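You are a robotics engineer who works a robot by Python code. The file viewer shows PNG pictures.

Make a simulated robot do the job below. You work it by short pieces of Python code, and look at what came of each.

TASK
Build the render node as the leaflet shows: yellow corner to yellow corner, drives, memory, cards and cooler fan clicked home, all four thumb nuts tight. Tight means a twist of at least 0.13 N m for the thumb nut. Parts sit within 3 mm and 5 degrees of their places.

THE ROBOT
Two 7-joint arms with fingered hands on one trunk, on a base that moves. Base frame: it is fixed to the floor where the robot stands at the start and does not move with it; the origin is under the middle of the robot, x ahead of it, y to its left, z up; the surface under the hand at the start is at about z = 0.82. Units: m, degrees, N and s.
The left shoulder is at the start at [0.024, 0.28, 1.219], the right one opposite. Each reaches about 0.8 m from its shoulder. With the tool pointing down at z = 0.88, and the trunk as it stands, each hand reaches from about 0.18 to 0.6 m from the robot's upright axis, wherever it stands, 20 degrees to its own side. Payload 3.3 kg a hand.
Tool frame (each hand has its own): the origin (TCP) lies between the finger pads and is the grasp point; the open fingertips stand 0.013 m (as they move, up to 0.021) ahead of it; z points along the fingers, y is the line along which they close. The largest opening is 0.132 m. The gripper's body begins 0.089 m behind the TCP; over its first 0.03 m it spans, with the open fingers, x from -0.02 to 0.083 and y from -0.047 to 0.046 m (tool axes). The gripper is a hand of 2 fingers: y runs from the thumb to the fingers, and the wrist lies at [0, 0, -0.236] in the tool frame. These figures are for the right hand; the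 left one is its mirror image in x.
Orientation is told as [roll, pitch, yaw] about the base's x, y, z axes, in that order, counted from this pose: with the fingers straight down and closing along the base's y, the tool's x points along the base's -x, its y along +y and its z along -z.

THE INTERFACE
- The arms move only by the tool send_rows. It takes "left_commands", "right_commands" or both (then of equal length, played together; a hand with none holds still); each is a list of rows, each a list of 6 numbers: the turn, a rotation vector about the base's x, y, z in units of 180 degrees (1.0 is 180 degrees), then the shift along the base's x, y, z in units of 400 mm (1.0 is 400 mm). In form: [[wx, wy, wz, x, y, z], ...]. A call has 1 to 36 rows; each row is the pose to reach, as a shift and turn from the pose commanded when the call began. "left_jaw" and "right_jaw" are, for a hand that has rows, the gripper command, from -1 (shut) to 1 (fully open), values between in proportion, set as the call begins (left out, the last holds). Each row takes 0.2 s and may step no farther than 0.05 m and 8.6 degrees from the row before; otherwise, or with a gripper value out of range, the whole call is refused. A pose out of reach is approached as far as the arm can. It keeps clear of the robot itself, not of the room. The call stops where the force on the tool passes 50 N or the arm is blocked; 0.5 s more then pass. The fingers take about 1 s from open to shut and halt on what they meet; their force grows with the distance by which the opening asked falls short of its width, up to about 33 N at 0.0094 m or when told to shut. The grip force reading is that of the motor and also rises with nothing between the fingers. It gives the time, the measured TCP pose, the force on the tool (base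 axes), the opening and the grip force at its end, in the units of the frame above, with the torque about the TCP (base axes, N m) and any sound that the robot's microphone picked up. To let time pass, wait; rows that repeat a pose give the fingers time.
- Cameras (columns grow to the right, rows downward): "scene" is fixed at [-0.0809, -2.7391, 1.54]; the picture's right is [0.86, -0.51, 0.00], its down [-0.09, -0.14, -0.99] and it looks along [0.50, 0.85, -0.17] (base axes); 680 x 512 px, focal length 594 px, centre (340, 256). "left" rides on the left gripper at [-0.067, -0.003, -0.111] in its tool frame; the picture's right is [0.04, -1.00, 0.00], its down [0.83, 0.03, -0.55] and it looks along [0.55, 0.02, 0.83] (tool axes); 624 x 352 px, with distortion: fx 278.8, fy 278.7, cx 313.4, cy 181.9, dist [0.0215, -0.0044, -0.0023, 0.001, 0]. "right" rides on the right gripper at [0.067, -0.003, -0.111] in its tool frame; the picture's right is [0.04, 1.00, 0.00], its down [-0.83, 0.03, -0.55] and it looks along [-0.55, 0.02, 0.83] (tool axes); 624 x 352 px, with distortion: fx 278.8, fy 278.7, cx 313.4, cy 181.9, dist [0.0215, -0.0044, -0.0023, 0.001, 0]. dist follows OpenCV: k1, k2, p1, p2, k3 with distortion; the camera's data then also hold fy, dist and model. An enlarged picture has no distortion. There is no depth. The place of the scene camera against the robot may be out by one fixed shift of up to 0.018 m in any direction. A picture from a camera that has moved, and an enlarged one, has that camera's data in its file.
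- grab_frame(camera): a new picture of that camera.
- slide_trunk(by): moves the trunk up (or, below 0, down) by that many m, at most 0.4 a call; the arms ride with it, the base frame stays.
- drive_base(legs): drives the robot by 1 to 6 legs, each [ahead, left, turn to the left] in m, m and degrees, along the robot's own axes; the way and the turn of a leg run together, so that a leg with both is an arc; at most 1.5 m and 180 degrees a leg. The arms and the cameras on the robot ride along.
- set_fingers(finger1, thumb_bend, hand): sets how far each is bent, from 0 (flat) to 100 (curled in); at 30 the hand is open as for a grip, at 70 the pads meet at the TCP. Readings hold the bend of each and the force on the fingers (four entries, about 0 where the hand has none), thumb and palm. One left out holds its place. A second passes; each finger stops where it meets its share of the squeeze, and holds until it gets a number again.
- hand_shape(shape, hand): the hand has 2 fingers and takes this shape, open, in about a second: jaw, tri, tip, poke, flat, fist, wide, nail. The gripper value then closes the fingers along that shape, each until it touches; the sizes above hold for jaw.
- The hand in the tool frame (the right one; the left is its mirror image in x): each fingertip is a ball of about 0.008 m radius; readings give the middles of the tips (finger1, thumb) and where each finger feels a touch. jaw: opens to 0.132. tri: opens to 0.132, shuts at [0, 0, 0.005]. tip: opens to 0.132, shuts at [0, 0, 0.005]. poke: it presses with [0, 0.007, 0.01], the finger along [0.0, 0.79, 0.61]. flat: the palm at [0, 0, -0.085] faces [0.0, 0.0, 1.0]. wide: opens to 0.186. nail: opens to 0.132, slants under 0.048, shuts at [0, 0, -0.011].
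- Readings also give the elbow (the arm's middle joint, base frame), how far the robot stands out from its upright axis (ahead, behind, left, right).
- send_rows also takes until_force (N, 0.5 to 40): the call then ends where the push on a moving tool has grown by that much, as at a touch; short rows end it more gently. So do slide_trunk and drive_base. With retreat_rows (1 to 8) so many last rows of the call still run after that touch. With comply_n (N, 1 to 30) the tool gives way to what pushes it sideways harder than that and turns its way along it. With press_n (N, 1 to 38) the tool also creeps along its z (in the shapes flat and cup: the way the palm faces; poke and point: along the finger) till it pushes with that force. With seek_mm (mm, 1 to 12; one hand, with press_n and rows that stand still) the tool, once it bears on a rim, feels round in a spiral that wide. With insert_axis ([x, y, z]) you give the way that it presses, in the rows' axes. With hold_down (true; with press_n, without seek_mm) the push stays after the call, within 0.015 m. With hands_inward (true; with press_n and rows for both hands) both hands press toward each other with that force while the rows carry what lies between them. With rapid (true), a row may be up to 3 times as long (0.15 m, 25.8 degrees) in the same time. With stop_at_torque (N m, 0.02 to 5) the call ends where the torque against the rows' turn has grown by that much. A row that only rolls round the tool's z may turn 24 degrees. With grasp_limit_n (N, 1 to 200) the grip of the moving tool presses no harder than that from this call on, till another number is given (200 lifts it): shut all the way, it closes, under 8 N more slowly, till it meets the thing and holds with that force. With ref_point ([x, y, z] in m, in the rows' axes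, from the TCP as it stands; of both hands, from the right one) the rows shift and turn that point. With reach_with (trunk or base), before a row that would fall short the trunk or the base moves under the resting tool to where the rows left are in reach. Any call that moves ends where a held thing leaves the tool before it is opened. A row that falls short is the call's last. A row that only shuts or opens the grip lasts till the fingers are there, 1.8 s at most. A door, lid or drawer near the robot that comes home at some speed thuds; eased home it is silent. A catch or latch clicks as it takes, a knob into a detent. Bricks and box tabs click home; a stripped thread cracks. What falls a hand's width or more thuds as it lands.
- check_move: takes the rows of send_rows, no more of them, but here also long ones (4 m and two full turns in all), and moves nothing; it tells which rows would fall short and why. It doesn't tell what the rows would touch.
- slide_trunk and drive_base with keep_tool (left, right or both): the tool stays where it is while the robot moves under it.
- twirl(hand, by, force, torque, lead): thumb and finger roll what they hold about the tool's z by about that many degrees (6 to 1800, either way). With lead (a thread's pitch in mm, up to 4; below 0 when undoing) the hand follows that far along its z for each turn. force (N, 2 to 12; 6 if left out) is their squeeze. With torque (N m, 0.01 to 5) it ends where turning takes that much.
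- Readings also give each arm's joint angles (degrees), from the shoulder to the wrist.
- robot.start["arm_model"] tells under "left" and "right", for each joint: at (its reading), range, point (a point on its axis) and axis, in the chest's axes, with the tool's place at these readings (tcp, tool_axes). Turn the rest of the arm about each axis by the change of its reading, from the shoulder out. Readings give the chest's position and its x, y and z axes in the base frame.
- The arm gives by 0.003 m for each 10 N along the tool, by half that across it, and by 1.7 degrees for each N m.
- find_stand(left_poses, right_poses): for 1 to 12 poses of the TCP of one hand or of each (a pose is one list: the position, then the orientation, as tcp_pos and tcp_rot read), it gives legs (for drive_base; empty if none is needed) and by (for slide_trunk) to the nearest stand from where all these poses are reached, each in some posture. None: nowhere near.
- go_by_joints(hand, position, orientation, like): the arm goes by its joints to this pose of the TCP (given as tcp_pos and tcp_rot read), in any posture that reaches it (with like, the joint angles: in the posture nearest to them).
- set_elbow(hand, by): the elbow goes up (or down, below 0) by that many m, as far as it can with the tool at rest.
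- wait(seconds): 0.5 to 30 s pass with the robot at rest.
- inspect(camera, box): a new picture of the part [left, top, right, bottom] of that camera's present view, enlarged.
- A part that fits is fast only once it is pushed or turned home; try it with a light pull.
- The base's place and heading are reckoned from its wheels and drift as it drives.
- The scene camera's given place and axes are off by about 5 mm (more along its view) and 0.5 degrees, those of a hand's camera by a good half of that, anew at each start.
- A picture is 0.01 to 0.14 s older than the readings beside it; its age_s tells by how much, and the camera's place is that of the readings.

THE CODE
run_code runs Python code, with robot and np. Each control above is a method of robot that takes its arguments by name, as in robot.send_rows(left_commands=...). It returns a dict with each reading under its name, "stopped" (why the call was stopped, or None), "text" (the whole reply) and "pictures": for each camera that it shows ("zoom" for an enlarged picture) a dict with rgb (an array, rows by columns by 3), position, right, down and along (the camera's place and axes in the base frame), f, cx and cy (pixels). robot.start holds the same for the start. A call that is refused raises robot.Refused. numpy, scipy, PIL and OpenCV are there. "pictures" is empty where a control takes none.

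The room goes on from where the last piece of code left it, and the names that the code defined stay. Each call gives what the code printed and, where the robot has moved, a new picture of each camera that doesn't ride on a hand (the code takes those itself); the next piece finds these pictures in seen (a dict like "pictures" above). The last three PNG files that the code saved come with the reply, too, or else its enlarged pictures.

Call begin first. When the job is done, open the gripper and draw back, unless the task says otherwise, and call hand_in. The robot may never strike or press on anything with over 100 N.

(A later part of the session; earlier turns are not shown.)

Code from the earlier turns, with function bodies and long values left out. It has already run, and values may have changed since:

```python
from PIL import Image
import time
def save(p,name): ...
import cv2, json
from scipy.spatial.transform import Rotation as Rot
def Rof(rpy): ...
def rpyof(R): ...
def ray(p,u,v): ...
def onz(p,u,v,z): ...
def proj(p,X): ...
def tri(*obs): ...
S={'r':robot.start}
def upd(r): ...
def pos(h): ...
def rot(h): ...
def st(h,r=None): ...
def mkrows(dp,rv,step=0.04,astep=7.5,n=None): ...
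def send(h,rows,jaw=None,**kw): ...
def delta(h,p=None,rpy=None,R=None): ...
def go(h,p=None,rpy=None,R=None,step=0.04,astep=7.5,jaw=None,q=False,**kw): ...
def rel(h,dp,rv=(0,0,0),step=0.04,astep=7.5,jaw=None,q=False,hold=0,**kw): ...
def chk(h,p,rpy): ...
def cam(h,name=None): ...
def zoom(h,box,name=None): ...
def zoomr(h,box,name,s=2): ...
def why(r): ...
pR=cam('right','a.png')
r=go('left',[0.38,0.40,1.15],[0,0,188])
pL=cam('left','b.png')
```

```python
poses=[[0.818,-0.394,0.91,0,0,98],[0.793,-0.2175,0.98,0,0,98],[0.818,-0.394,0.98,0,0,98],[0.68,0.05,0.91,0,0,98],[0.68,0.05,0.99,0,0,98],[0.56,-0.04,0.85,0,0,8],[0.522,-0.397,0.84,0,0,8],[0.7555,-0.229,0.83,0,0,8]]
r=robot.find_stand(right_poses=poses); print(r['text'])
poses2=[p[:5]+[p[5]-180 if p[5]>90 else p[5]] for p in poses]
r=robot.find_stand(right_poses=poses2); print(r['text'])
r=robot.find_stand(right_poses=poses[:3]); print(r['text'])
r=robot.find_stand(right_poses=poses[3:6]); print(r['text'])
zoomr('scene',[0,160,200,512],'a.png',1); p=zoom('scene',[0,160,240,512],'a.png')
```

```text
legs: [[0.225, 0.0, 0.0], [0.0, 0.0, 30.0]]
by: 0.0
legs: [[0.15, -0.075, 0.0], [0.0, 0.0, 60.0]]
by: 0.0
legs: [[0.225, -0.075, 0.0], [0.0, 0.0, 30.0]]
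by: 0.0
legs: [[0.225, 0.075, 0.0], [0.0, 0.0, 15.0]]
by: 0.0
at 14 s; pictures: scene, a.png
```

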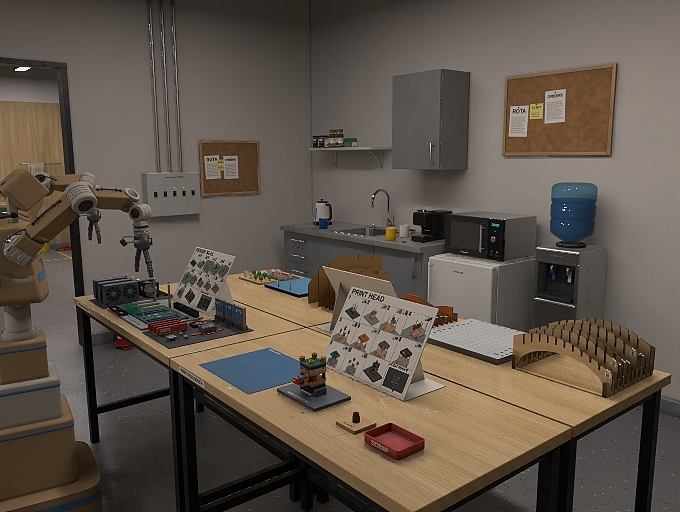

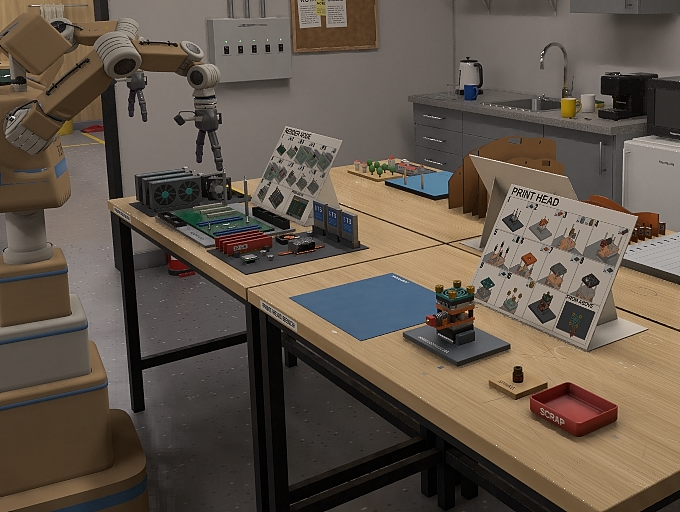

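```python
r=go('right',[0.36,-0.33,1.13],[0,0,8])
r=upd(robot.drive_base(legs=[[0.10,-0.054,0],[0,0,30]])); print(r['text'])
```

```text
right t 15.2 pos [0.3592, -0.3312, 1.1293] rot [-0.2, -0.2, 8.1] F [0.0, 0.2, 0.4] M [-0.01, 0.01, 0.0] gap 0.1317 grip 0.0 stop None
t: 18.1
left_tcp_pos: [0.2294, 0.4807, 1.1525]
left_tcp_rot: [-0.1, -0.4, -142.1]
left_contact_force: [0.8, -0.1, 0.2]
left_moment: [0.01, -0.03, 0.0]
left_finger_gap: 0.1322
left_grasp_force: 0.1
left_shape: jaw
left_bend: [30.0, 30.0]
left_finger forces: [0.0, 0.0, 0.0, 0.1, 0.0, 0.0]
left_fingertips: [[-0.0002, 0.0734, 0.0051], [-0.0005, -0.0749, 0.0055]]
left_joint angles: [152.6, 33.3, -144.7, 86.4, -84.9, 47.8, 38.3]
left_elbow: [0.0275, 0.3945, 1.4293]
right_tcp_pos: [0.577, -0.1625, 1.1289]
right_tcp_rot: [-0.1, 0.0, 37.9]
right_contact_force: [-0.5, 0.2, -0.1]
right_moment: [-0.01, 0.0, 0.04]
right_finger_gap: 0.1317
right_grasp_force: 0.1
right_shape: jaw
right_bend: [30.0, 30.0]
right_finger forces: [0.1, 0.0, 0.0, 0.1, 0.0, 0.0]
right_fingertips: [[0.0002, 0.0736, 0.0054], [-0.0001, -0.0734, 0.0054]]
right_joint angles: [152.9, 34.6, -135.6, 104.7, -76.0, 44.6, 47.3]
right_elbow: [0.457, -0.3448, 1.4319]
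trunk travel left (down, up): [-0.501, 0.26]
robot x, y, heading: [0.1002, -0.0579, 30.1]
stands out: [0.43, 0.299, 0.502, 0.504]
chest position: [0.1079, -0.0509, 1.2183]
chest axes: [[0.8659, 0.4997, -0.0229], [-0.4998, 0.8661, 0.0], [0.0198, 0.0115, 0.9997]]
at 18 s; pictures: scene
```

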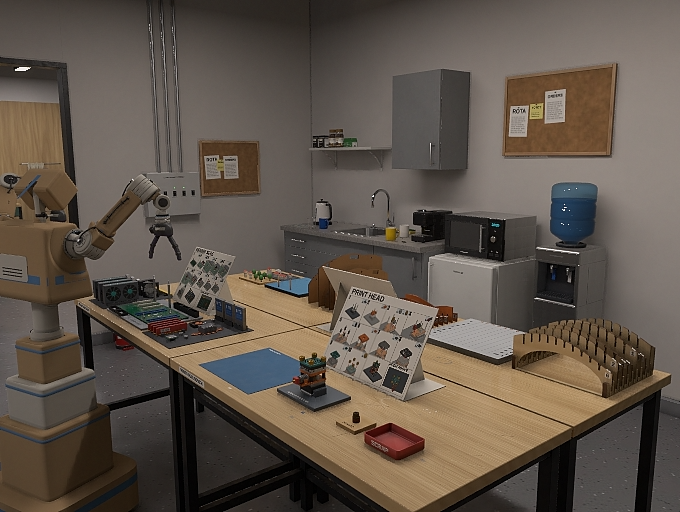

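```python
sc=seen['scene']
def onplane(p,u,v,P,n):
    o,d=ray(p,u,v); n=np.array(n,float); return o+d*((np.array(P)-o)@n)/(d@n)
for u,v in [(79,336),(92,292),(60,303),(97,370),(47,337)]:
    print(onplane(sc,u,v,[0.1,-0.1,0],[0,1,0]))
r=upd(robot.drive_base(legs=[[0.07,-0.038,0]])); print(r['stopped'], r['robot x, y, heading']); st('right')
p=zoom('scene',[0,160,260,400],'a.png')
```

```text
[ 0.2079 -0.1     0.7865]
[ 0.2712 -0.1     0.9694]
[ 0.1457 -0.1     0.9378]
[ 0.2688 -0.1     0.6244]
[ 0.0871 -0.1     0.8016]
None [0.1854, -0.0536, 30.1]
right t 19.7 pos [0.6586, -0.1573, 1.1277] rot [-0.1, 0.1, 37.9] F [0.5, 0.2, -0.4] M [-0.03, 0.0, 0.04] gap 0.1317 grip 0.0 stop None
at 20 s; pictures: scene, a.png
```

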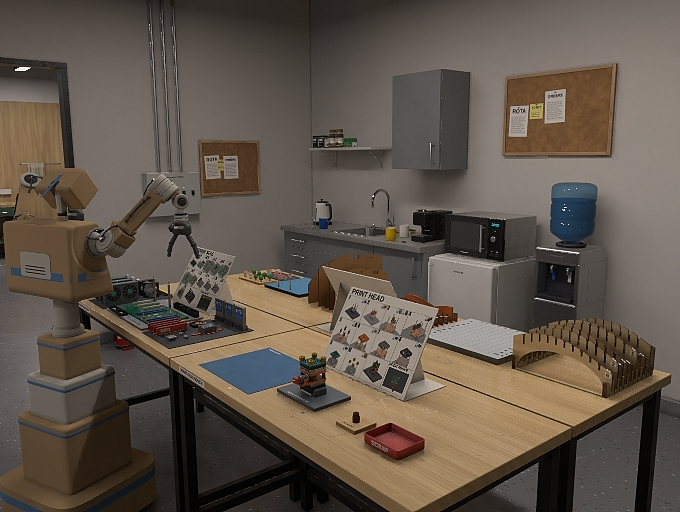

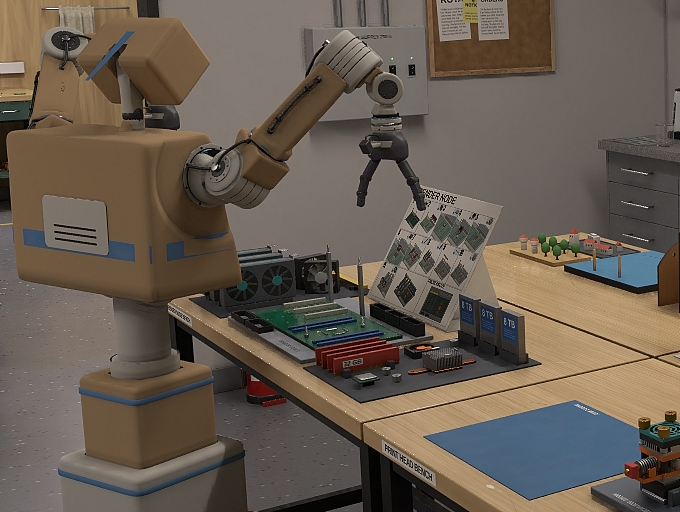

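```python
r=go('right',[0.52,-0.08,1.02],[0,0,8]); why(r)
r=upd(robot.wait(seconds=1)); st('right')
t0=time.time(); p=cam('right','a.png'); print(time.time()-t0)
c=proj(p,[0.56,-0.04,0.835])[0]; print(c)
t0=time.time(); z=zoomr('right',[c[0]-130,c[1]-73,c[0]+130,c[1]+73],'b.png'); print(time.time()-t0)
print({k:v for k,v in z.items() if k!='rgb'}); print({k:v for k,v in p.items() if k!='rgb'})
```

```text
right t 21.2 pos [0.5154, -0.0813, 1.0201] rot [-0.2, -0.4, 8.3] F [0.2, -0.1, 0.2] M [0.02, -0.04, 0.01] gap 0.1317 grip 0.1 stop None
["right joints allow a turn about the tool's z of: [40.0, -300.0]"]
right t 22.2 pos [0.5155, -0.0815, 1.02] rot [0.0, 0.0, 8.3] F [-0.9, -1.0, 0.2] M [-0.02, 0.02, 0.01] gap 0.1317 grip 0.1 stop None
1.071321964263916
[342.2094 123.5359]
1.1493940353393555
{'position': array([ 0.4502, -0.0929,  1.1302]), 'right': array([-0.1819,  0.9834, -0.    ]), 'down': array([0.8198, 0.1516, 0.5521]), 'along': array([ 0.543 ,  0.1003, -0.8337]), 'f': 672.7, 'cx': 244.2, 'cy': 313.4, 'age_s': 0.046}
{'position': array([ 0.4502, -0.0929,  1.1302]), 'right': array([-0.1819,  0.9834, -0.    ]), 'down': array([0.8198, 0.1516, 0.5521]), 'along': array([ 0.543 ,  0.1003, -0.8337]), 'f': 278.8, 'cx': 313.4, 'cy': 181.9, 'fy': 278.7, 'dist': array([ 0.0215, -0.0044, -0.0023,  0.001 ,  0.    ]), 'model': 'radial', 'age_s': 0.046}
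at 22 s; pictures: scene, a.png, b.png
```

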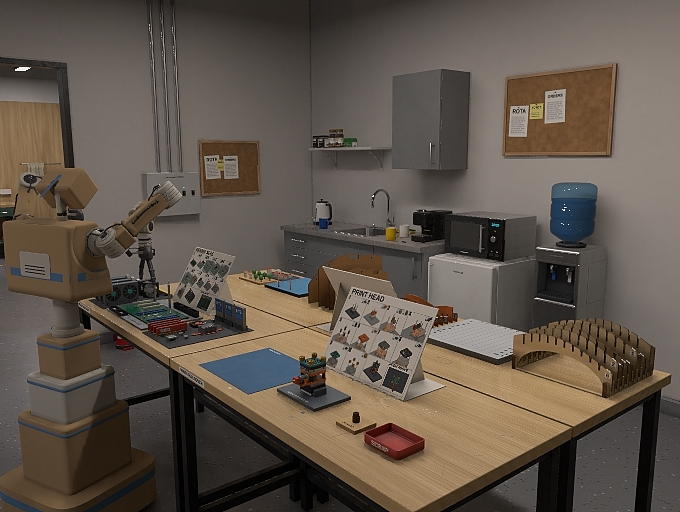

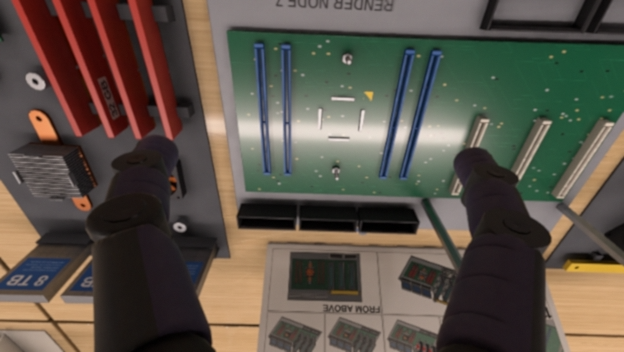

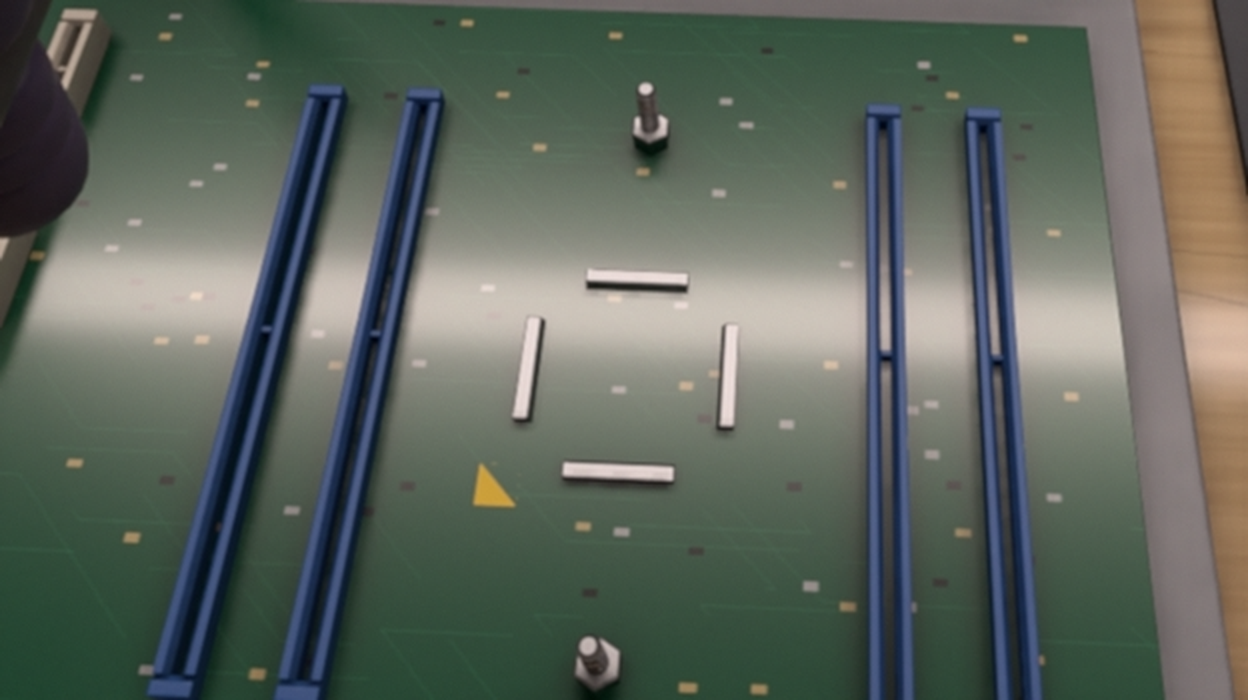

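```python
import pickle
def settle(h,s=0.6):
    return upd(robot.wait(seconds=s))
def zat(h,X,hw=130,name=None,rotate=False):
    p0=campose(h); c=proj(p0,X)[0]; hh=hw*352/624
    c[0]=np.clip(c[0],hw,624-hw); c[1]=np.clip(c[1],hh,352-hh)
    z=zoom(h,[c[0]-hw,c[1]-hh,c[0]+hw,c[1]+hh]); z['tcp']=pos(h); z['R']=rot(h); z['h']=h
    if name:
        a=np.asarray(z['rgb']).astype(np.uint8)
        im=Image.fromarray(a[::-1,::-1] if rotate else a); im.resize((im.width*2,im.height*2),Image.LANCZOS).save(name)
    return z
MOUNT={}
for h in ['left','right']:
    p=cam(h); R=rot(h)
    MOUNT[h]=dict(t=R.T@(p['position']-pos(h)),A=R.T@np.stack([p['right'],p['down'],p['along']],1))
    print(h,MOUNT[h])
def campose(h):
    R=rot(h); A=R@MOUNT[h]['A']
    return dict(position=pos(h)+R@MOUNT[h]['t'],right=A[:,0],down=A[:,1],along=A[:,2],f=278.8,fy=278.7,cx=313.4,cy=181.9,dist=np.array([0.0215,-0.0044,-0.0023,0.001,0]))
C0=np.array([0.56,-0.045,0.835])
cal=[]
def calshot(h,p,rpy,X=C0):
    r=go(h,p,rpy,q=True); settle(h,0.8); st(h); why(r)
    z=zat(h,X); cal.append(z); return z
calshot('right',[0.52,-0.06,1.0],[0,0,8])
calshot('right',[0.53,-0.10,1.0],[0,0,53])
calshot('right',[0.56,-0.11,1.0],[0,0,98])
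calshot('right',[0.60,-0.09,1.0],[0,0,143])
calshot('right',[0.61,-0.05,1.0],[0,0,188])
Image.fromarray(np.vstack([np.hstack([cal[i]['rgb'],cal[i+1]['rgb']]) for i in (1,3)]).astype(np.uint8)).save('a.png')
```

```text
left {'t': array([-0.0654, -0.0036, -0.1107]), 'A': array([[ 0.0419,  0.8318,  0.5535],
       [-0.9991,  0.0331,  0.0259],
       [ 0.0032, -0.554 ,  0.8325]])}
right {'t': array([ 0.0663, -0.0019, -0.1102]), 'A': array([[ 0.038 , -0.8331, -0.5518],
       [ 0.9994,  0.0317,  0.0209],
       [ 0.    , -0.5521,  0.8337]])}
right t 24.2 pos [0.522, -0.0601, 1.0015] rot [-0.2, -0.1, 7.6] F [0.2, 0.5, -0.4] M [-0.02, -0.02, 0.06] gap 0.1317 grip 0.0 stop None
["right joints allow a turn about the tool's z of: [40.0, -300.0]"]
right t 26.8 pos [0.5309, -0.099, 0.9983] rot [0.2, 0.1, 52.9] F [0.5, 1.0, -0.1] M [-0.02, 0.01, -0.01] gap 0.1317 grip 0.0 stop None
["right joints allow a turn about the tool's z of: [90.0, -250.0]"]
right t 29.4 pos [0.5616, -0.1095, 1.0006] rot [0.0, -0.3, 98.2] F [-0.1, 0.7, 0.9] M [-0.04, 0.02, 0.01] gap 0.1317 grip 0.0 stop None
["right joints allow a turn about the tool's z of: [140.0, -200.0]"]
right t 31.8 pos [0.6009, -0.0896, 0.9992] rot [0.4, 0.4, 143.2] F [-0.5, -0.1, -0.4] M [0.04, 0.0, -0.03] gap 0.1317 grip 0.1 stop None
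["right joints allow a turn about the tool's z of: [200.0, -140.0]"]
right t 34.3 pos [0.6073, -0.0506, 1.0012] rot [-0.3, -0.2, -172.0] F [0.3, 0.7, -1.0] M [-0.02, -0.03, -0.01] gap 0.1317 grip 0.1 stop None
["right joints allow a turn about the tool's z of: [250.0, -100.0]"]
at 34 s; pictures: scene, a.png
```

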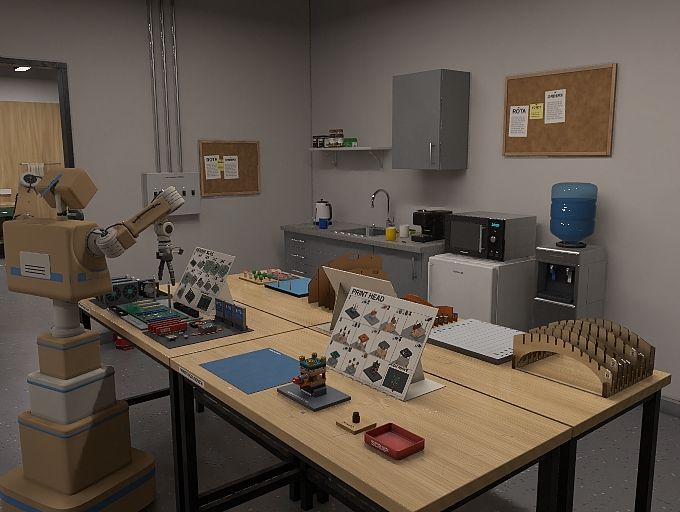

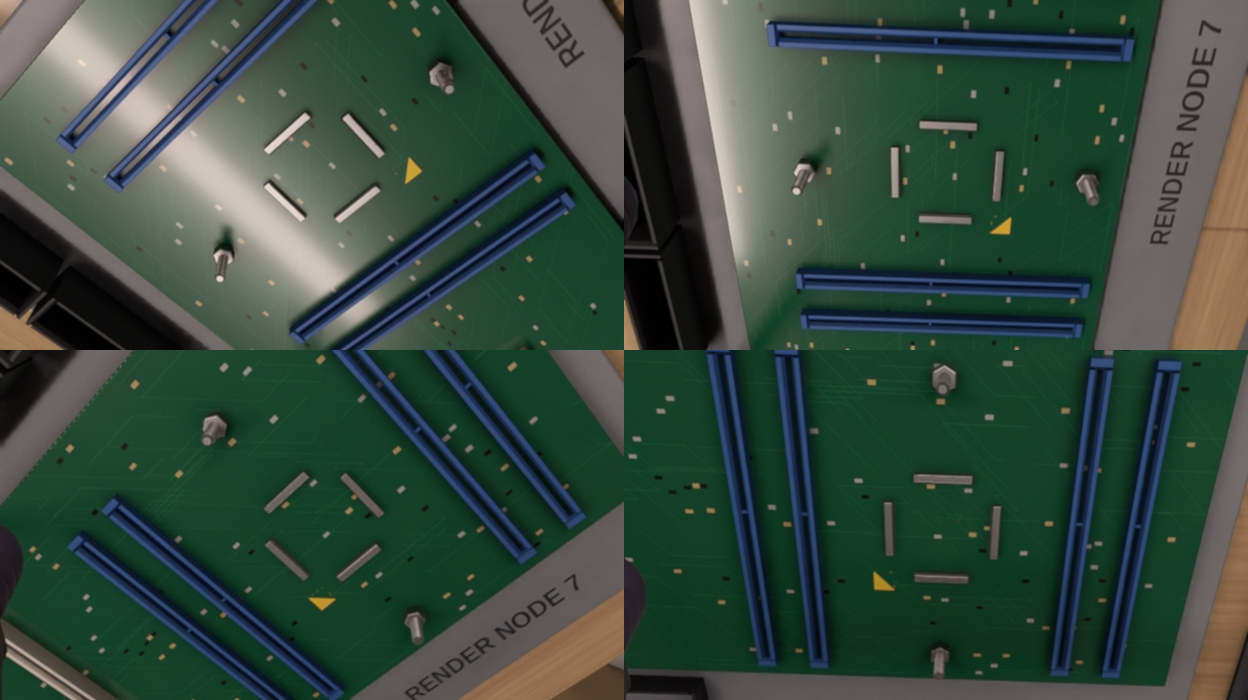

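```python
calshot('right',[0.58,-0.06,0.99],[0,-22,188])
calshot('right',[0.56,-0.12,1.06],[0,0,98])
calshot('right',[0.56,-0.06,0.98],[0,22,98])
calshot('right',[0.56,-0.12,0.98],[0,-20,98])
calshot('right',[0.54,-0.07,0.98],[18,0,50])
calshot('right',[0.55,-0.05,0.97],[-18,0,10])
calshot('right',[0.55,-0.05,0.96],[0,22,8])
calshot('right',[0.56,-0.05,0.94],[0,0,8])
Image.fromarray(np.vstack([np.hstack([cal[i]['rgb'],cal[i+1]['rgb']]) for i in (5,7,9,11)]).astype(np.uint8)).save('a.png')
```

```text
right t 36.1 pos [0.5807, -0.0587, 0.9894] rot [0.2, -22.0, -172.1] F [0.1, 0.9, -0.9] M [0.02, -0.02, 0.0] gap 0.1317 grip 0.0 stop None
["right joints allow a turn about the tool's z of: [260.0, -90.0]"]
right t 39.9 pos [0.5593, -0.1207, 1.0598] rot [-0.4, -0.2, 98.0] F [0.6, 0.2, -0.9] M [-0.02, 0.0, 0.0] gap 0.1317 grip 0.1 stop None
["right joints allow a turn about the tool's z of: [150.0, -190.0]"]
right t 41.8 pos [0.5623, -0.0564, 0.9817] rot [0.0, 22.3, 97.8] F [-0.8, -0.8, -0.7] M [0.0, -0.01, 0.01] gap 0.1317 grip 0.1 stop None
["right joints allow a turn about the tool's z of: [150.0, -200.0]"]
right t 44.8 pos [0.5586, -0.1232, 0.9796] rot [0.0, -19.9, 98.2] F [-0.2, -0.6, 0.5] M [0.03, -0.02, 0.01] gap 0.1317 grip 0.1 stop None
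["right joints allow a turn about the tool's z of: [160.0, -180.0]"]
right t 47.5 pos [0.5395, -0.071, 0.9791] rot [18.1, -0.2, 50.1] F [0.0, -0.7, -0.5] M [0.01, -0.03, -0.02] gap 0.1317 grip 0.0 stop None
["right joints allow a turn about the tool's z of: [100.0, -240.0]"]
right t 50.9 pos [0.5508, -0.0512, 0.9707] rot [-18.2, 0.0, 9.9] F [0.0, 0.6, 0.3] M [0.03, -0.02, 0.01] gap 0.1317 grip 0.0 stop None
["right joints allow a turn about the tool's z of: [60.0, -290.0]"]
right t 53.1 pos [0.5504, -0.0493, 0.958] rot [0.1, 21.9, 8.0] F [0.7, 0.3, -0.8] M [0.02, -0.03, 0.01] gap 0.1317 grip 0.0 stop None
["right joints allow a turn about the tool's z of: [80.0, -280.0]"]
right t 54.9 pos [0.5591, -0.051, 0.9423] rot [0.0, 0.0, 7.9] F [-0.7, -0.6, -0.8] M [0.02, 0.0, 0.0] gap 0.1317 grip 0.0 stop None
["right joints allow a turn about the tool's z of: [50.0, -290.0]"]
at 55 s; pictures: scene, a.png
```

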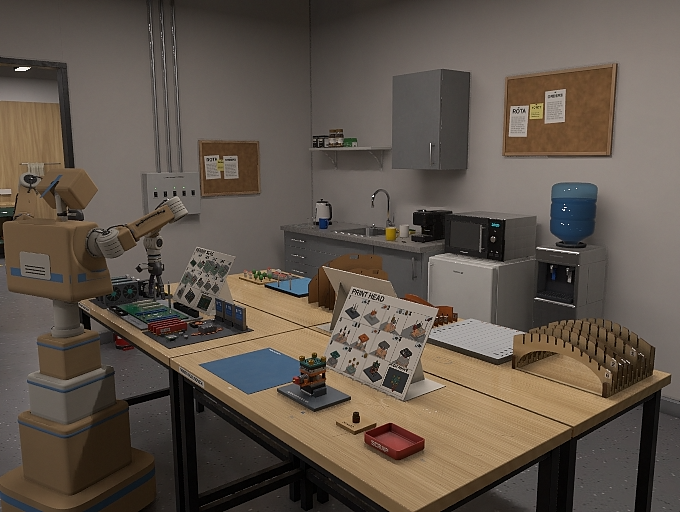

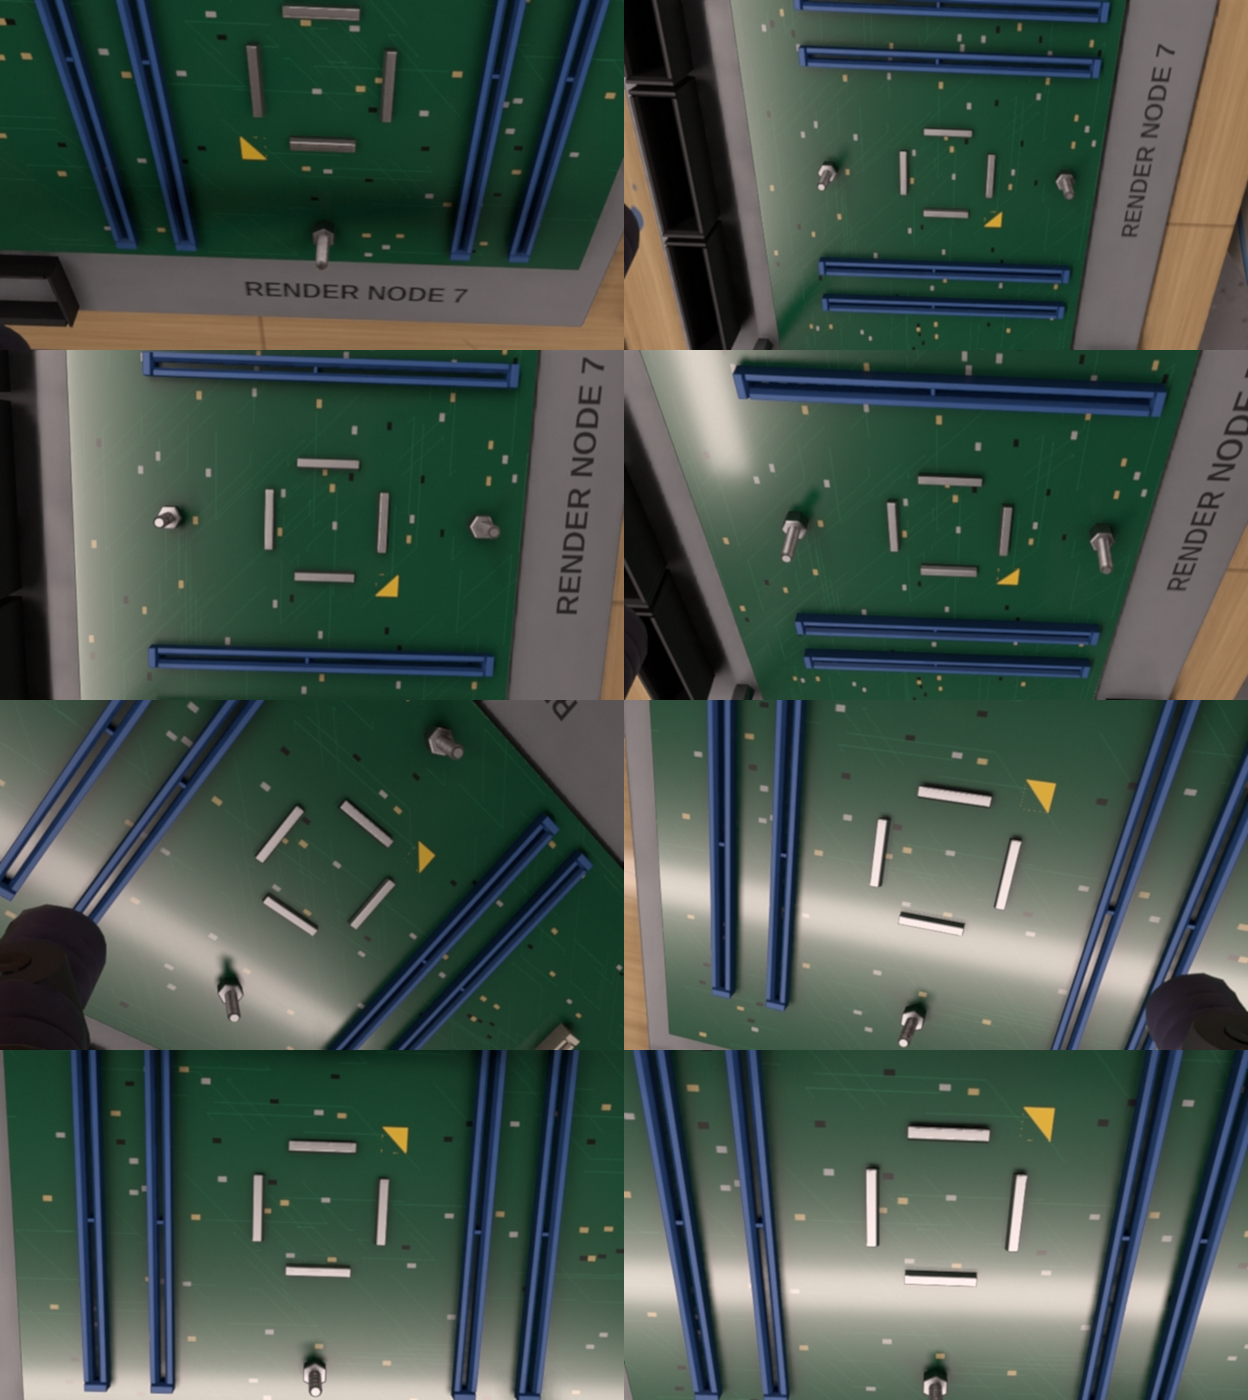

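```python
from scipy import ndimage as ndi
from scipy.optimize import least_squares
from scipy.spatial import cKDTree
def dots(z,zp=0.835):
    a=np.asarray(z['rgb']).astype(np.float32); R=cv2.GaussianBlur(a[...,0],(0,0),0.7)
    bg=cv2.medianBlur(np.clip(R,0,255).astype(np.uint8),31).astype(np.float32)
    d=R-bg; lab,n=ndi.label(d>28); out=[];tr=None
    for i,s in enumerate(ndi.find_objects(lab)):
        m=lab[s]==i+1; A=m.sum()
        if s[0].start<2 or s[1].start<2 or s[0].stop>a.shape[0]-2 or s[1].stop>a.shape[1]-2: continue
        w=np.clip(d[s]-20,0,None)*m; w=np.minimum(w,0.6*w.max()); yy,xx=np.mgrid[s]
        u,v=(w*xx).sum()/w.sum(),(w*yy).sum()/w.sum()
        X=onz(z,u,v,zp); J=np.array([(onz(z,u+1,v,zp)-X)[:2],(onz(z,u,v+1,zp)-X)[:2]]); area=A*abs(np.linalg.det(J))*1e6
        col=a[s][m].mean(0)
        if 20<area<60 and col[0]>2*col[2] and col[0]>120: tr=(u,v,X)
        elif 3<area<12:
            pts=np.stack([xx[m]-u,yy[m]-v],1)@J*1e3; ev=np.linalg.eigvalsh(np.cov(pts.T))
            if ev[1]<1.6: out.append((u,v,X[0],X[1]))
    return np.array(out),tr
D=[dots(z) for z in cal]
for d,tr in D: print(len(d),None if tr is None else tr[2])
```

```text
43 [ 0.5239 -0.0192  0.835 ]
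42 None
36 None
43 None
41 None
28 None
42 None
31 None
33 None
35 None
35 [ 0.5231 -0.0204  0.835 ]
39 None
29 [ 0.5248 -0.0201  0.835 ]
at 55 s; pictures: none, as the robot has not moved
```

```python
def bestshift(A,B,rad=0.012,tol=0.0015):
    T=cKDTree(B); best=(0,None)
    for a in A:
        for j in T.query_ball_point(a,rad):
            s=B[j]-a; dd,_=T.query(A+s); sc=np.sum(np.exp(-(dd/tol)**2))
            if sc>best[0]: best=(sc,s)
    return best
def matchto(A,B):
    sc,s=bestshift(A,B); T=cKDTree(B); A2=A+s
    for tol in (0.003,0.002,0.0012):
        dd,j=T.query(A2); ok=dd<tol
        M=np.linalg.lstsq(np.c_[A[ok],np.ones(ok.sum())],B[j[ok]],rcond=None)[0]; A2=np.c_[A,np.ones(len(A))]@M
    dd,j=T.query(A2); return dd<0.001,j,A2,s
ref=D[2][0][:,2:].copy(); obs=[]
for k in [2,3,4,1,0]+list(range(5,len(cal))):
    d=D[k][0]; ok,j,A2,s=matchto(d[:,2:],ref); print(k,ok.sum(),len(d),s*1000)
    for i in range(len(d)):
        if ok[i]: obs.append((k,j[i],d[i,0],d[i,1]))
        elif np.min(np.linalg.norm(ref-A2[i],axis=1))>0.003:
            ref=np.vstack([ref,A2[i]]); obs.append((k,len(ref)-1,d[i,0],d[i,1]))
obs=np.array(obs); cnt=np.bincount(obs[:,1].astype(int)); keep=np.where(cnt>=4)[0]; mp={j:i for i,j in enumerate(keep)}
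obs=np.array([(k,mp[j],u,v) for k,j,u,v in obs if j in mp]); P0=ref[keep]; print(len(P0),len(obs))
def corr(z,c):
    A=np.stack([z['right'],z['down'],z['along']],1); U,_,V=np.linalg.svd(A); A=U@V
    q=dict(z); q['position']=np.array(z['position'])+A@c[:3]; A2=A@Rot.from_rotvec(c[3:6]).as_matrix()
    q['right'],q['down'],q['along']=A2.T; return q
def res(x,per=False):
    c=x[:6]; P=np.c_[x[7:7+2*len(P0)].reshape(-1,2),np.full(len(P0),x[6])]; out=[]
    for k,z in enumerate(cal):
        o=obs[obs[:,0]==k]; q=corr(z,c); X=P[o[:,1].astype(int)]
        dist=((X-q['position'])@q['along'])[:,None]
        out.append((proj(q,X)-o[:,2:])*dist/q['f']*1000)
    return out if per else np.concatenate(out).ravel()
sol=least_squares(res,np.r_[np.zeros(6),0.835,P0.ravel()],loss='soft_l1',f_scale=0.3,x_scale=0.001)
print(sol.x[:3]*1000,np.degrees(sol.x[3:6]),sol.x[6])
for k,e in enumerate(res(sol.x,True)): print(k,len(e),e.mean(0).round(2),e.std(0).round(2))
```

```text
2 36 36 [0. 0.]
3 31 43 [-3.0602  1.3128]
4 33 41 [-4.9904  0.6485]
1 35 42 [ 0.9654 -0.8235]
0 40 43 [-0.036  -3.7392]
5 28 28 [-5.3798  0.2017]
6 39 42 [-0.0994 -0.0397]
7 31 31 [-0.2758  0.8271]
8 32 33 [-0.3528  0.1128]
9 30 35 [ 1.0521 -2.471 ]
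10 31 35 [ 0.9656 -2.4581]
11 35 39 [ 0.5675 -2.5864]
12 27 29 [-1.0885 -2.4117]
53 435
[-0.8865  3.6086  1.039 ] [ 0.1779 -0.3249  0.1373] 0.8374920543593724
0 39 [-0.08 -0.01] [0.29 0.16]
1 38 [0.21 0.53] [0.15 0.22]
2 35 [-0.26 -0.62] [0.09 0.24]
3 38 [0.34 0.3 ] [0.22 0.2 ]
4 39 [-0.27  0.11] [0.23 0.17]
5 28 [-0.23  0.59] [0.29 0.11]
6 38 [ 0.11 -0.49] [0.16 0.21]
7 30 [-0.13 -0.52] [0.16 0.23]
8 32 [-0.17 -0.19] [0.14 0.23]
9 29 [-0.54 -0.12] [0.14 0.15]
10 30 [0.01 0.35] [0.2  0.08]
11 34 [0.8  0.26] [0.32 0.15]
12 25 [ 0.96 -1.31] [0.27 0.09]
at 55 s; pictures: none, as the robot has not moved
```

```python
N=len(cal); nP=len(P0)
def bump(z,e):
    q=dict(z); Rr=Rot.from_rotvec(e[3:]).as_matrix()
    q['position']=z['tcp']+e[:3]+Rr@(np.array(z['position'])-z['tcp'])
    for k in ('right','down','along'): q[k]=Rr@np.array(z[k])
    return q
def res2(x,per=False):
    c=x[:6]; P=np.c_[x[7:7+2*nP].reshape(-1,2),np.full(nP,x[6])]; E=x[7+2*nP:].reshape(N,6); out=[]
    for k,z in enumerate(cal):
        o=obs[obs[:,0]==k]; q=corr(bump(z,E[k]),c); X=P[o[:,1].astype(int)]
        out.append((proj(q,X)-o[:,2:])/0.25)
    if per: return out
    return np.r_[np.concatenate(out).ravel(),(E[:,:3]/0.0004).ravel(),(E[:,3:]/np.radians(0.15)).ravel()]
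s2=least_squares(res2,np.r_[sol.x,np.zeros(6*N)],loss='soft_l1',f_scale=2,x_scale=0.001)
print(s2.x[:3]*1000,np.degrees(s2.x[3:6]),s2.x[6])
E=s2.x[7+2*nP:].reshape(N,6)
for k,e in enumerate(res2(s2.x,True)):
    z=cal[k]; A=np.stack([z['right'],z['down'],z['along']],1)
    print(k,(e.std(0)*.25).round(2),(E[k,:3]*1000).round(2),np.degrees(E[k,3:]).round(2),(z['R'].T@(z['position']-z['tcp'])*1000).round(2),np.degrees(Rot.from_matrix(z['R'].T@A@MOUNT['right']['A'].T).as_rotvec()).round(2))
```

```text
[-1.5467  1.5182  2.1524] [-0.1846 -0.1684  0.158 ] 0.8381559808901754
0 [0.23 0.06] [ 0.25  0.05 -0.51] [-0.05  0.06 -0.11] [  67.17   -1.69 -111.21] [-0.1   0.08 -0.32]
1 [0.1  0.11] [0.1  0.03 0.95] [ 0.05  0.06 -0.02] [  65.94   -2.21 -108.39] [ 0.07 -0.08 -0.17]
2 [0.04 0.13] [ 0.24 -0.47  0.06] [-0.03 -0.05  0.05] [  65.63   -2.28 -110.25] [ 0.03  0.01 -0.06]
3 [0.07 0.06] [-0.72  0.27 -0.19] [-0.02  0.02  0.08] [  68.1    -2.89 -110.55] [ 0.17 -0.09  0.04]
4 [0.11 0.07] [-0.04  0.23  0.63] [ 0.05  0.1  -0.02] [  67.65   -2.52 -108.83] [-0.05  0.01 -0.14]
5 [0.12 0.06] [-0.68  0.1   0.14] [ 0.06  0.04 -0.02] [  68.32   -3.51 -111.31] [ 0.05 -0.   -0.15]
6 [0.05 0.1 ] [ 0.11 -0.34 -0.81] [-0.06 -0.03  0.05] [  66.37   -3.71 -111.01] [-0.15  0.02 -0.09]
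7 [0.04 0.08] [ 0.02 -0.36  1.29] [-0.06 -0.01 -0.01] [  65.39   -2.9  -108.39] [ 0.03 -0.15 -0.15]
8 [0.04 0.05] [ 0.17 -0.23 -0.01] [ 0.06  0.02 -0.01] [  67.56   -2.31 -110.28] [ 0.11  0.01 -0.08]
9 [0.22 0.13] [ 0.14 -0.69  0.08] [ 0.04 -0.13 -0.01] [  67.07   -3.27 -109.78] [-0.04  0.02 -0.18]
10 [0.12 0.06] [0.57 0.07 0.1 ] [ 0.05  0.09 -0.07] [  67.78   -1.02 -109.88] [ 0.01 -0.2  -0.27]
11 [0.12 0.05] [ 0.27  0.73 -0.7 ] [ 0.07 -0.06 -0.05] [  66.41   -2.72 -111.05] [-0.02 -0.06 -0.17]
12 [0.38 0.07] [-0.99  0.68 -0.53] [0.05 0.05 0.02] [  65.1    -2.78 -110.3 ] [-0.01 -0.15 -0.14]
at 55 s; pictures: none, as the robot has not moved
```

```python
CC={'right':s2.x[:6].copy()}
MAP=np.c_[s2.x[7:7+2*nP].reshape(-1,2),np.full(nP,s2.x[6])]
def pnp(z,h='right',M=None):
    M=MAP if M is None else M
    q=corr(z,CC[h]); d,_=dots(q,M[0,2])
    ok,j,A2,s=matchto(d[:,2:],M[:,:2]); X=M[j[ok]]; uv=d[ok,:2]
    def f(e): return np.r_[((proj(bump(q,e),X)-uv)/0.25).ravel(),e[3:]/np.radians(0.3)]
    s=least_squares(f,np.zeros(6),loss='soft_l1',f_scale=1.5,x_scale=0.001)
    o=bump(q,s.x); o['e']=s.x; o['n']=int(ok.sum()); o['rms']=float(np.std(s.fun[:-3])*0.25); return o
def show(tag):
    z=zat('right',C0); o=pnp(z)
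    print(tag,'t',S['r']['t'],'tcp',pos('right'),'camrep',z['position'],'pnp',(o['position']*1000).round(2),o['n'],round(o['rms'],2),'rot',S['r']['right_tcp_rot'],np.degrees(o['e'][3:]).round(2))
show('now'); settle('right',1); show('wait'); settle('right',1); show('wait')
for d in ([0.001,0,0],[0.001,0,0],[-0.001,0,0],[-0.001,0,0],[0,0.001,0],[0,0.001,0],[0,-0.001,0],[0,-0.001,0],[0,0,-0.005],[0,0,-0.005],[0,0,0.01]):
    rel('right',d,q=True); show(str(d))
```

```text
now t 54.9 tcp [ 0.5591 -0.051   0.9423] camrep [ 0.495  -0.0627  1.0526] pnp [ 496.66  -63.15 1051.12] 25 0.27 rot [0.0, 0.0, 7.9] [0.03 0.01 0.02]
wait t 55.9 tcp [ 0.5591 -0.051   0.9423] camrep [ 0.495  -0.0627  1.0526] pnp [ 496.68  -63.11 1051.14] 25 0.27 rot [0.0, 0.0, 7.9] [0.02 0.01 0.02]
wait t 56.9 tcp [ 0.5591 -0.051   0.9423] camrep [ 0.495  -0.0627  1.0526] pnp [ 496.68  -63.13 1051.14] 25 0.27 rot [0.0, 0.0, 7.9] [0.03 0.01 0.02]
[0.001, 0, 0] t 57.2 tcp [ 0.5593 -0.0507  0.9423] camrep [ 0.4952 -0.0624  1.0525] pnp [ 496.99  -63.   1051.14] 25 0.28 rot [0.0, 0.0, 7.9] [0.05 0.05 0.03]
[0.001, 0, 0] t 57.6 tcp [ 0.5629 -0.0504  0.9428] camrep [ 0.4976 -0.061   1.0524] pnp [ 498.63  -62.23 1050.88] 24 0.27 rot [0.0, 0.0, 7.8] [-0.    0.04  0.06]
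[-0.001, 0, 0] t 58.1 tcp [ 0.5601 -0.0499  0.9425] camrep [ 0.4951 -0.0613  1.0515] pnp [ 497.34  -62.14 1050.83] 24 0.11 rot [0.0, -0.1, 7.8] [0.03 0.08 0.  ]
[-0.001, 0, 0] t 58.7 tcp [ 0.5599 -0.0506  0.9412] camrep [ 0.4931 -0.062   1.0511] pnp [ 496.69  -62.87 1051.68] 25 0.11 rot [0.1, -0.1, 7.8] [ 0.03  0.02 -0.03]
[0, 0.001, 0] t 59.2 tcp [ 0.5591 -0.0486  0.9425] camrep [ 0.4944 -0.0598  1.0531] pnp [ 496.63  -61.04 1051.59] 23 0.13 rot [0.0, -0.1, 7.8] [ 0.07 -0.09 -0.04]
[0, 0.001, 0] t 59.7 tcp [ 0.5597 -0.0474  0.9412] camrep [ 0.4957 -0.0594  1.0517] pnp [ 497.27  -59.76 1050.4 ] 25 0.31 rot [0.0, 0.0, 7.8] [0.01 0.04 0.01]
[0, -0.001, 0] t 60.2 tcp [ 0.5594 -0.0478  0.9411] camrep [ 0.4953 -0.0599  1.0516] pnp [ 496.92  -60.21 1050.28] 24 0.13 rot [0.0, -0.1, 7.8] [0.02 0.05 0.01]
[0, -0.001, 0] t 60.6 tcp [ 0.5593 -0.0486  0.9416] camrep [ 0.4945 -0.0611  1.0525] pnp [ 495.87  -61.7  1051.11] 26 0.33 rot [0.0, -0.1, 7.8] [-0.08  0.06 -0.08]
[0, 0, -0.005] t 61.3 tcp [ 0.5588 -0.0505  0.9358] camrep [ 0.4929 -0.0608  1.0468] pnp [ 496.23  -62.5  1045.22] 25 0.38 rot [0.0, 0.0, 7.8] [ 0.02 -0.03  0.03]
[0, 0, -0.005] t 61.8 tcp [ 0.5592 -0.0502  0.9317] camrep [ 0.4937 -0.0625  1.0416] pnp [ 496.16  -62.92 1040.89] 23 0.28 rot [0.0, -0.1, 7.8] [0.02 0.05 0.07]
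[0, 0, 0.01] t 62.4 tcp [ 0.559  -0.0503  0.9411] camrep [ 0.4931 -0.0626  1.0498] pnp [ 495.24  -63.69 1050.26] 24 0.13 rot [0.1, -0.1, 7.9] [ 0.01 -0.07 -0.09]
at 62 s; pictures: scene, 118_zoom.png, 120_zoom.png, 122_zoom.png
```

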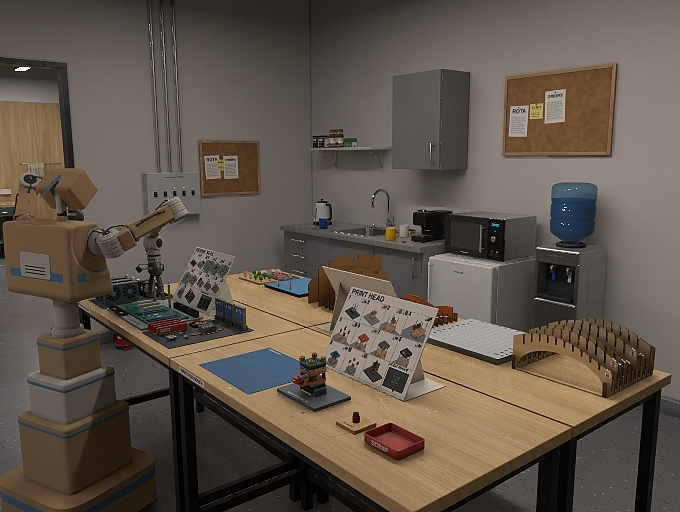

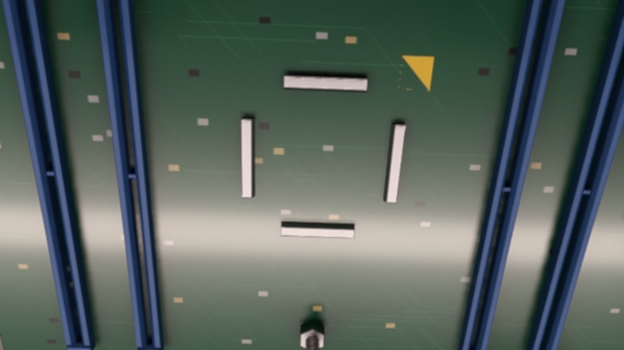

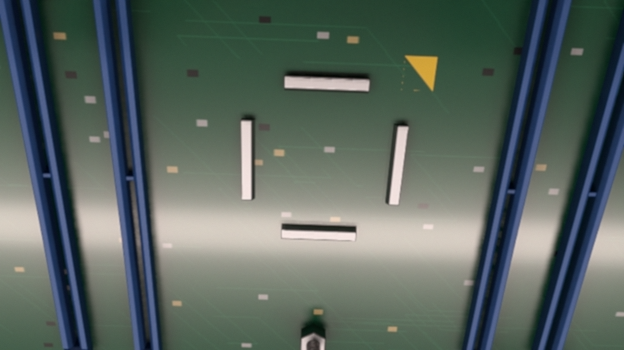

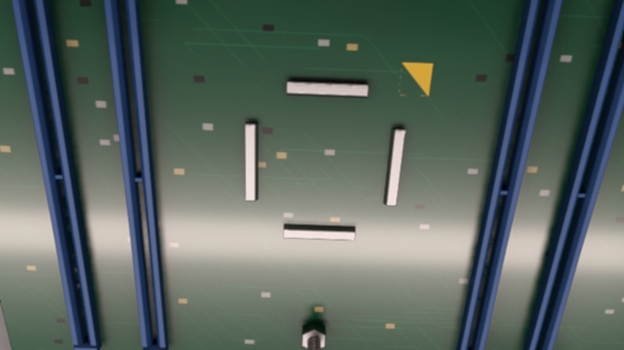

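```python
from PIL import ImageDraw
As=[z['R'].T@np.stack([z['right'],z['down'],z['along']],1) for z in cal]; U,_,V=np.linalg.svd(np.mean(As,0))
MOUNT['right']=dict(t=np.mean([z['R'].T@(z['position']-z['tcp']) for z in cal],0),A=U@V); print(MOUNT['right'])
def fix(z):
    h=z['h']; q=dict(z); A=np.stack([z['right'],z['down'],z['along']],1); U,_,V=np.linalg.svd(A); A=U@V
    Rt=A@MOUNT[h]['A'].T; Rm=Rot.from_matrix([Rt,z['R']]).mean().as_matrix()
    tc=0.5*(z['tcp']+np.array(z['position'])-Rt@MOUNT[h]['t'])
    q['tcp']=tc;q['R']=Rm;q['position']=tc+Rm@MOUNT[h]['t']; q['right'],q['down'],q['along']=(Rm@MOUNT[h]['A']).T
    return corr(q,CC.get(h,np.zeros(6)))
def bump(z,e):
    q=dict(z); Rr=Rot.from_rotvec(e[3:]).as_matrix()
    q['position']=z['tcp']+e[:3]+Rr@(np.array(z['position'])-z['tcp']); q['tcp']=z['tcp']+e[:3]; q['R']=Rr@z['R']
    for k in ('right','down','along'): q[k]=Rr@np.array(z[k])
    return q
calraw=list(cal); cal=[]
for z in calraw:
    c0=CC.pop('right'); cal.append(fix(z)); CC['right']=c0
s2=least_squares(res2,s2.x*np.r_[np.ones(7+2*nP),np.zeros(6*N)],loss='soft_l1',f_scale=2,x_scale=0.001)
print(s2.x[:3]*1000,np.degrees(s2.x[3:6]),s2.x[6]); E=s2.x[7+2*nP:].reshape(N,6); print(E[:,:3].std(0)*1000,np.degrees(E[:,3:]).std(0))
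CC['right']=s2.x[:6].copy(); MAP=np.c_[s2.x[7:7+2*nP].reshape(-1,2),np.full(nP,s2.x[6])]
calf=[corr(bump(z,E[k]),CC['right']) for k,z in enumerate(cal)]
FR=dict(o=np.array([0.5535,-0.0487,0.0]),psi=8.0)
def Rz(a): return Rot.from_euler('z',a,degrees=True).as_matrix()
def W(u,v,z): return FR['o']+Rz(FR['psi'])@np.array([u/1000,v/1000,0])+np.array([0,0,z/1000])
def Bf(X): return (Rz(FR['psi']).T@(np.array(X)-FR['o']))*1000
def ortho(z,uc,vc,zz,su,sv,res=0.2,grid=10,name=None,gain=1.0):
    nu,nv=int(su/res),int(sv/res); uu=uc+su/2-(np.arange(nu)+.5)*res; vv=vc+sv/2-(np.arange(nv)+.5)*res
    U,V=np.meshgrid(uu,vv,indexing='ij'); P=FR['o']+np.stack([U.ravel()/1000,V.ravel()/1000,np.full(U.size,zz/1000)],1)@Rz(FR['psi']).T
    m=proj(z,P).reshape(nu,nv,2).astype(np.float32)
    a=cv2.remap(np.asarray(z['rgb']).astype(np.uint8),m[...,0],m[...,1],cv2.INTER_CUBIC)
    if gain!=1: a=(255*(a/255.)**(1/gain)).astype(np.uint8)
    im=Image.fromarray(a)
    if grid:
        d=ImageDraw.Draw(im,'RGBA')
        for u in np.arange(np.ceil((uc-su/2)/grid)*grid,uc+su/2,grid):
            y=(uc+su/2-u)/res-.5; d.line([(0,y),(nv,y)],fill=(0,255,255,70)); d.text((2,y-10),'%g'%u,fill=(255,255,0,255))
        for v in np.arange(np.ceil((vc-sv/2)/grid)*grid,vc+sv/2,grid):
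            x=(vc+sv/2-v)/res-.5; d.line([(x,0),(x,nu)],fill=(0,255,255,70)); d.text((x+2,2),'%g'%v,fill=(255,255,0,255))
    if name: im.save(name)
    return im
def cat(ims,name,vert=False):
    if vert:
        o=Image.new('RGB',(max(i.width for i in ims),sum(i.height+4 for i in ims))); y=0
        for i in ims: o.paste(i,(0,y)); y+=i.height+4
    else:
        o=Image.new('RGB',(sum(i.width+4 for i in ims),max(i.height for i in ims))); x=0
        for i in ims: o.paste(i,(x,0)); x+=i.width+4
    if name: o.save(name)
    return o
ortho(calf[6],0,0,MAP[0,2]*1000+6,180,220,name='a.png')
```

```text
{'t': array([ 0.0668, -0.0026, -0.1101]), 'A': array([[ 0.0405, -0.8326, -0.5523],
       [ 0.9992,  0.0339,  0.0222],
       [ 0.0002, -0.5528,  0.8333]])}
[-1.5671  2.0142  1.346 ] [-0.1803 -0.133   0.1034] 0.8395432921446792
[0.2374 0.3785 0.2578] [0.0443 0.0506 0.0236]
at 62 s; pictures: a.png
```

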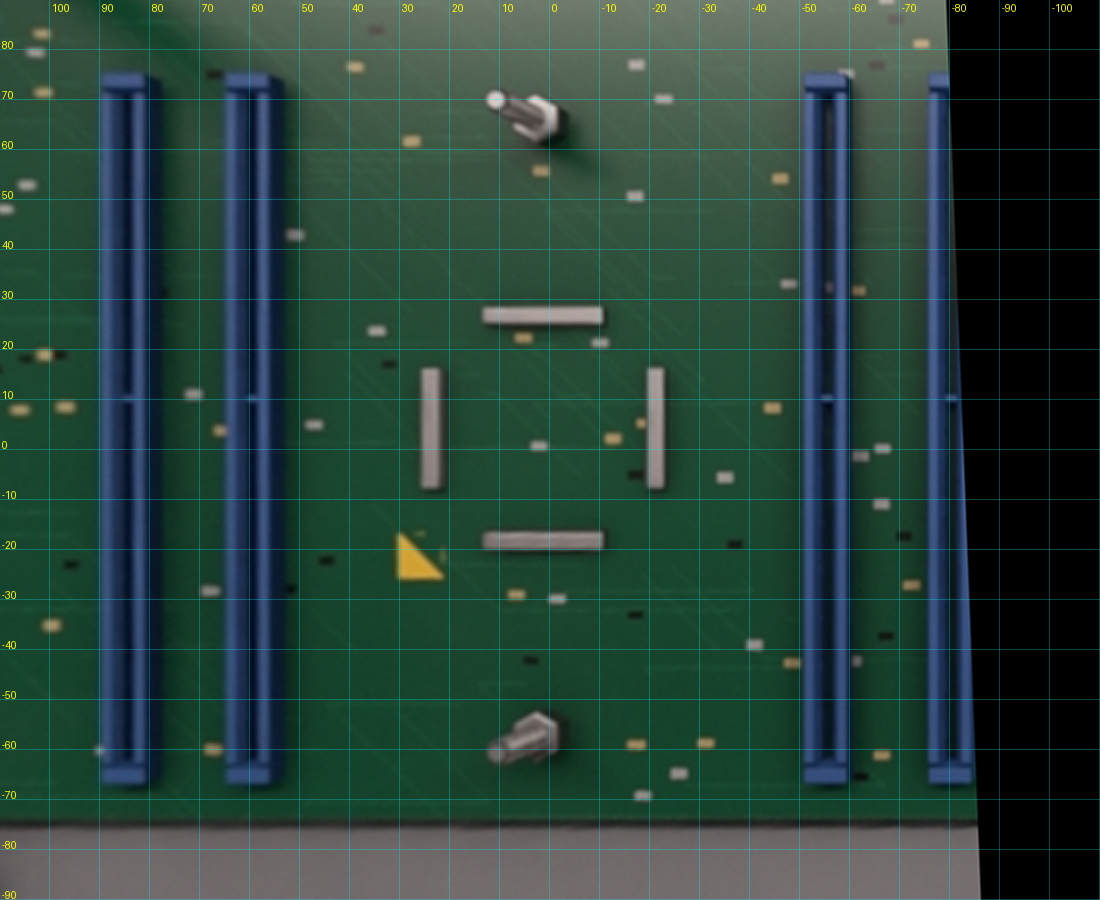

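```python
def triB(*obs):
    A=np.zeros((3,3));b=np.zeros(3);rs=[]
    for z,u,v,zz in obs:
        o=np.array(z['position']);d=W(u,v,zz)-o;d/=np.linalg.norm(d);M=np.eye(3)-np.outer(d,d);A+=M;b+=M@o;rs.append((o,M))
    X=np.linalg.solve(A,b)
    return Bf(X).round(2),[round(float(np.linalg.norm(M@(X-o)))*1000,2) for o,M in rs]
cat([ortho(calf[k],4,2,843.5,60,60,res=0.1,grid=5) for k in (0,4)],'a.png')
cat([cat([ortho(calf[k],u,2,862,24,24,res=0.08,grid=2) for k in (0,2,4,8)],None) for u in (65,-57)],'b.png',True)
cat([cat([ortho(calf[k],u,v,846,24,40,res=0.1,grid=4) for k in (0,2,4)],None) for u,v in ((68,70),(-62,70),(-62,-66))],'c.png',True)
```

```text
at 62 s; pictures: a.png, b.png, c.png
```

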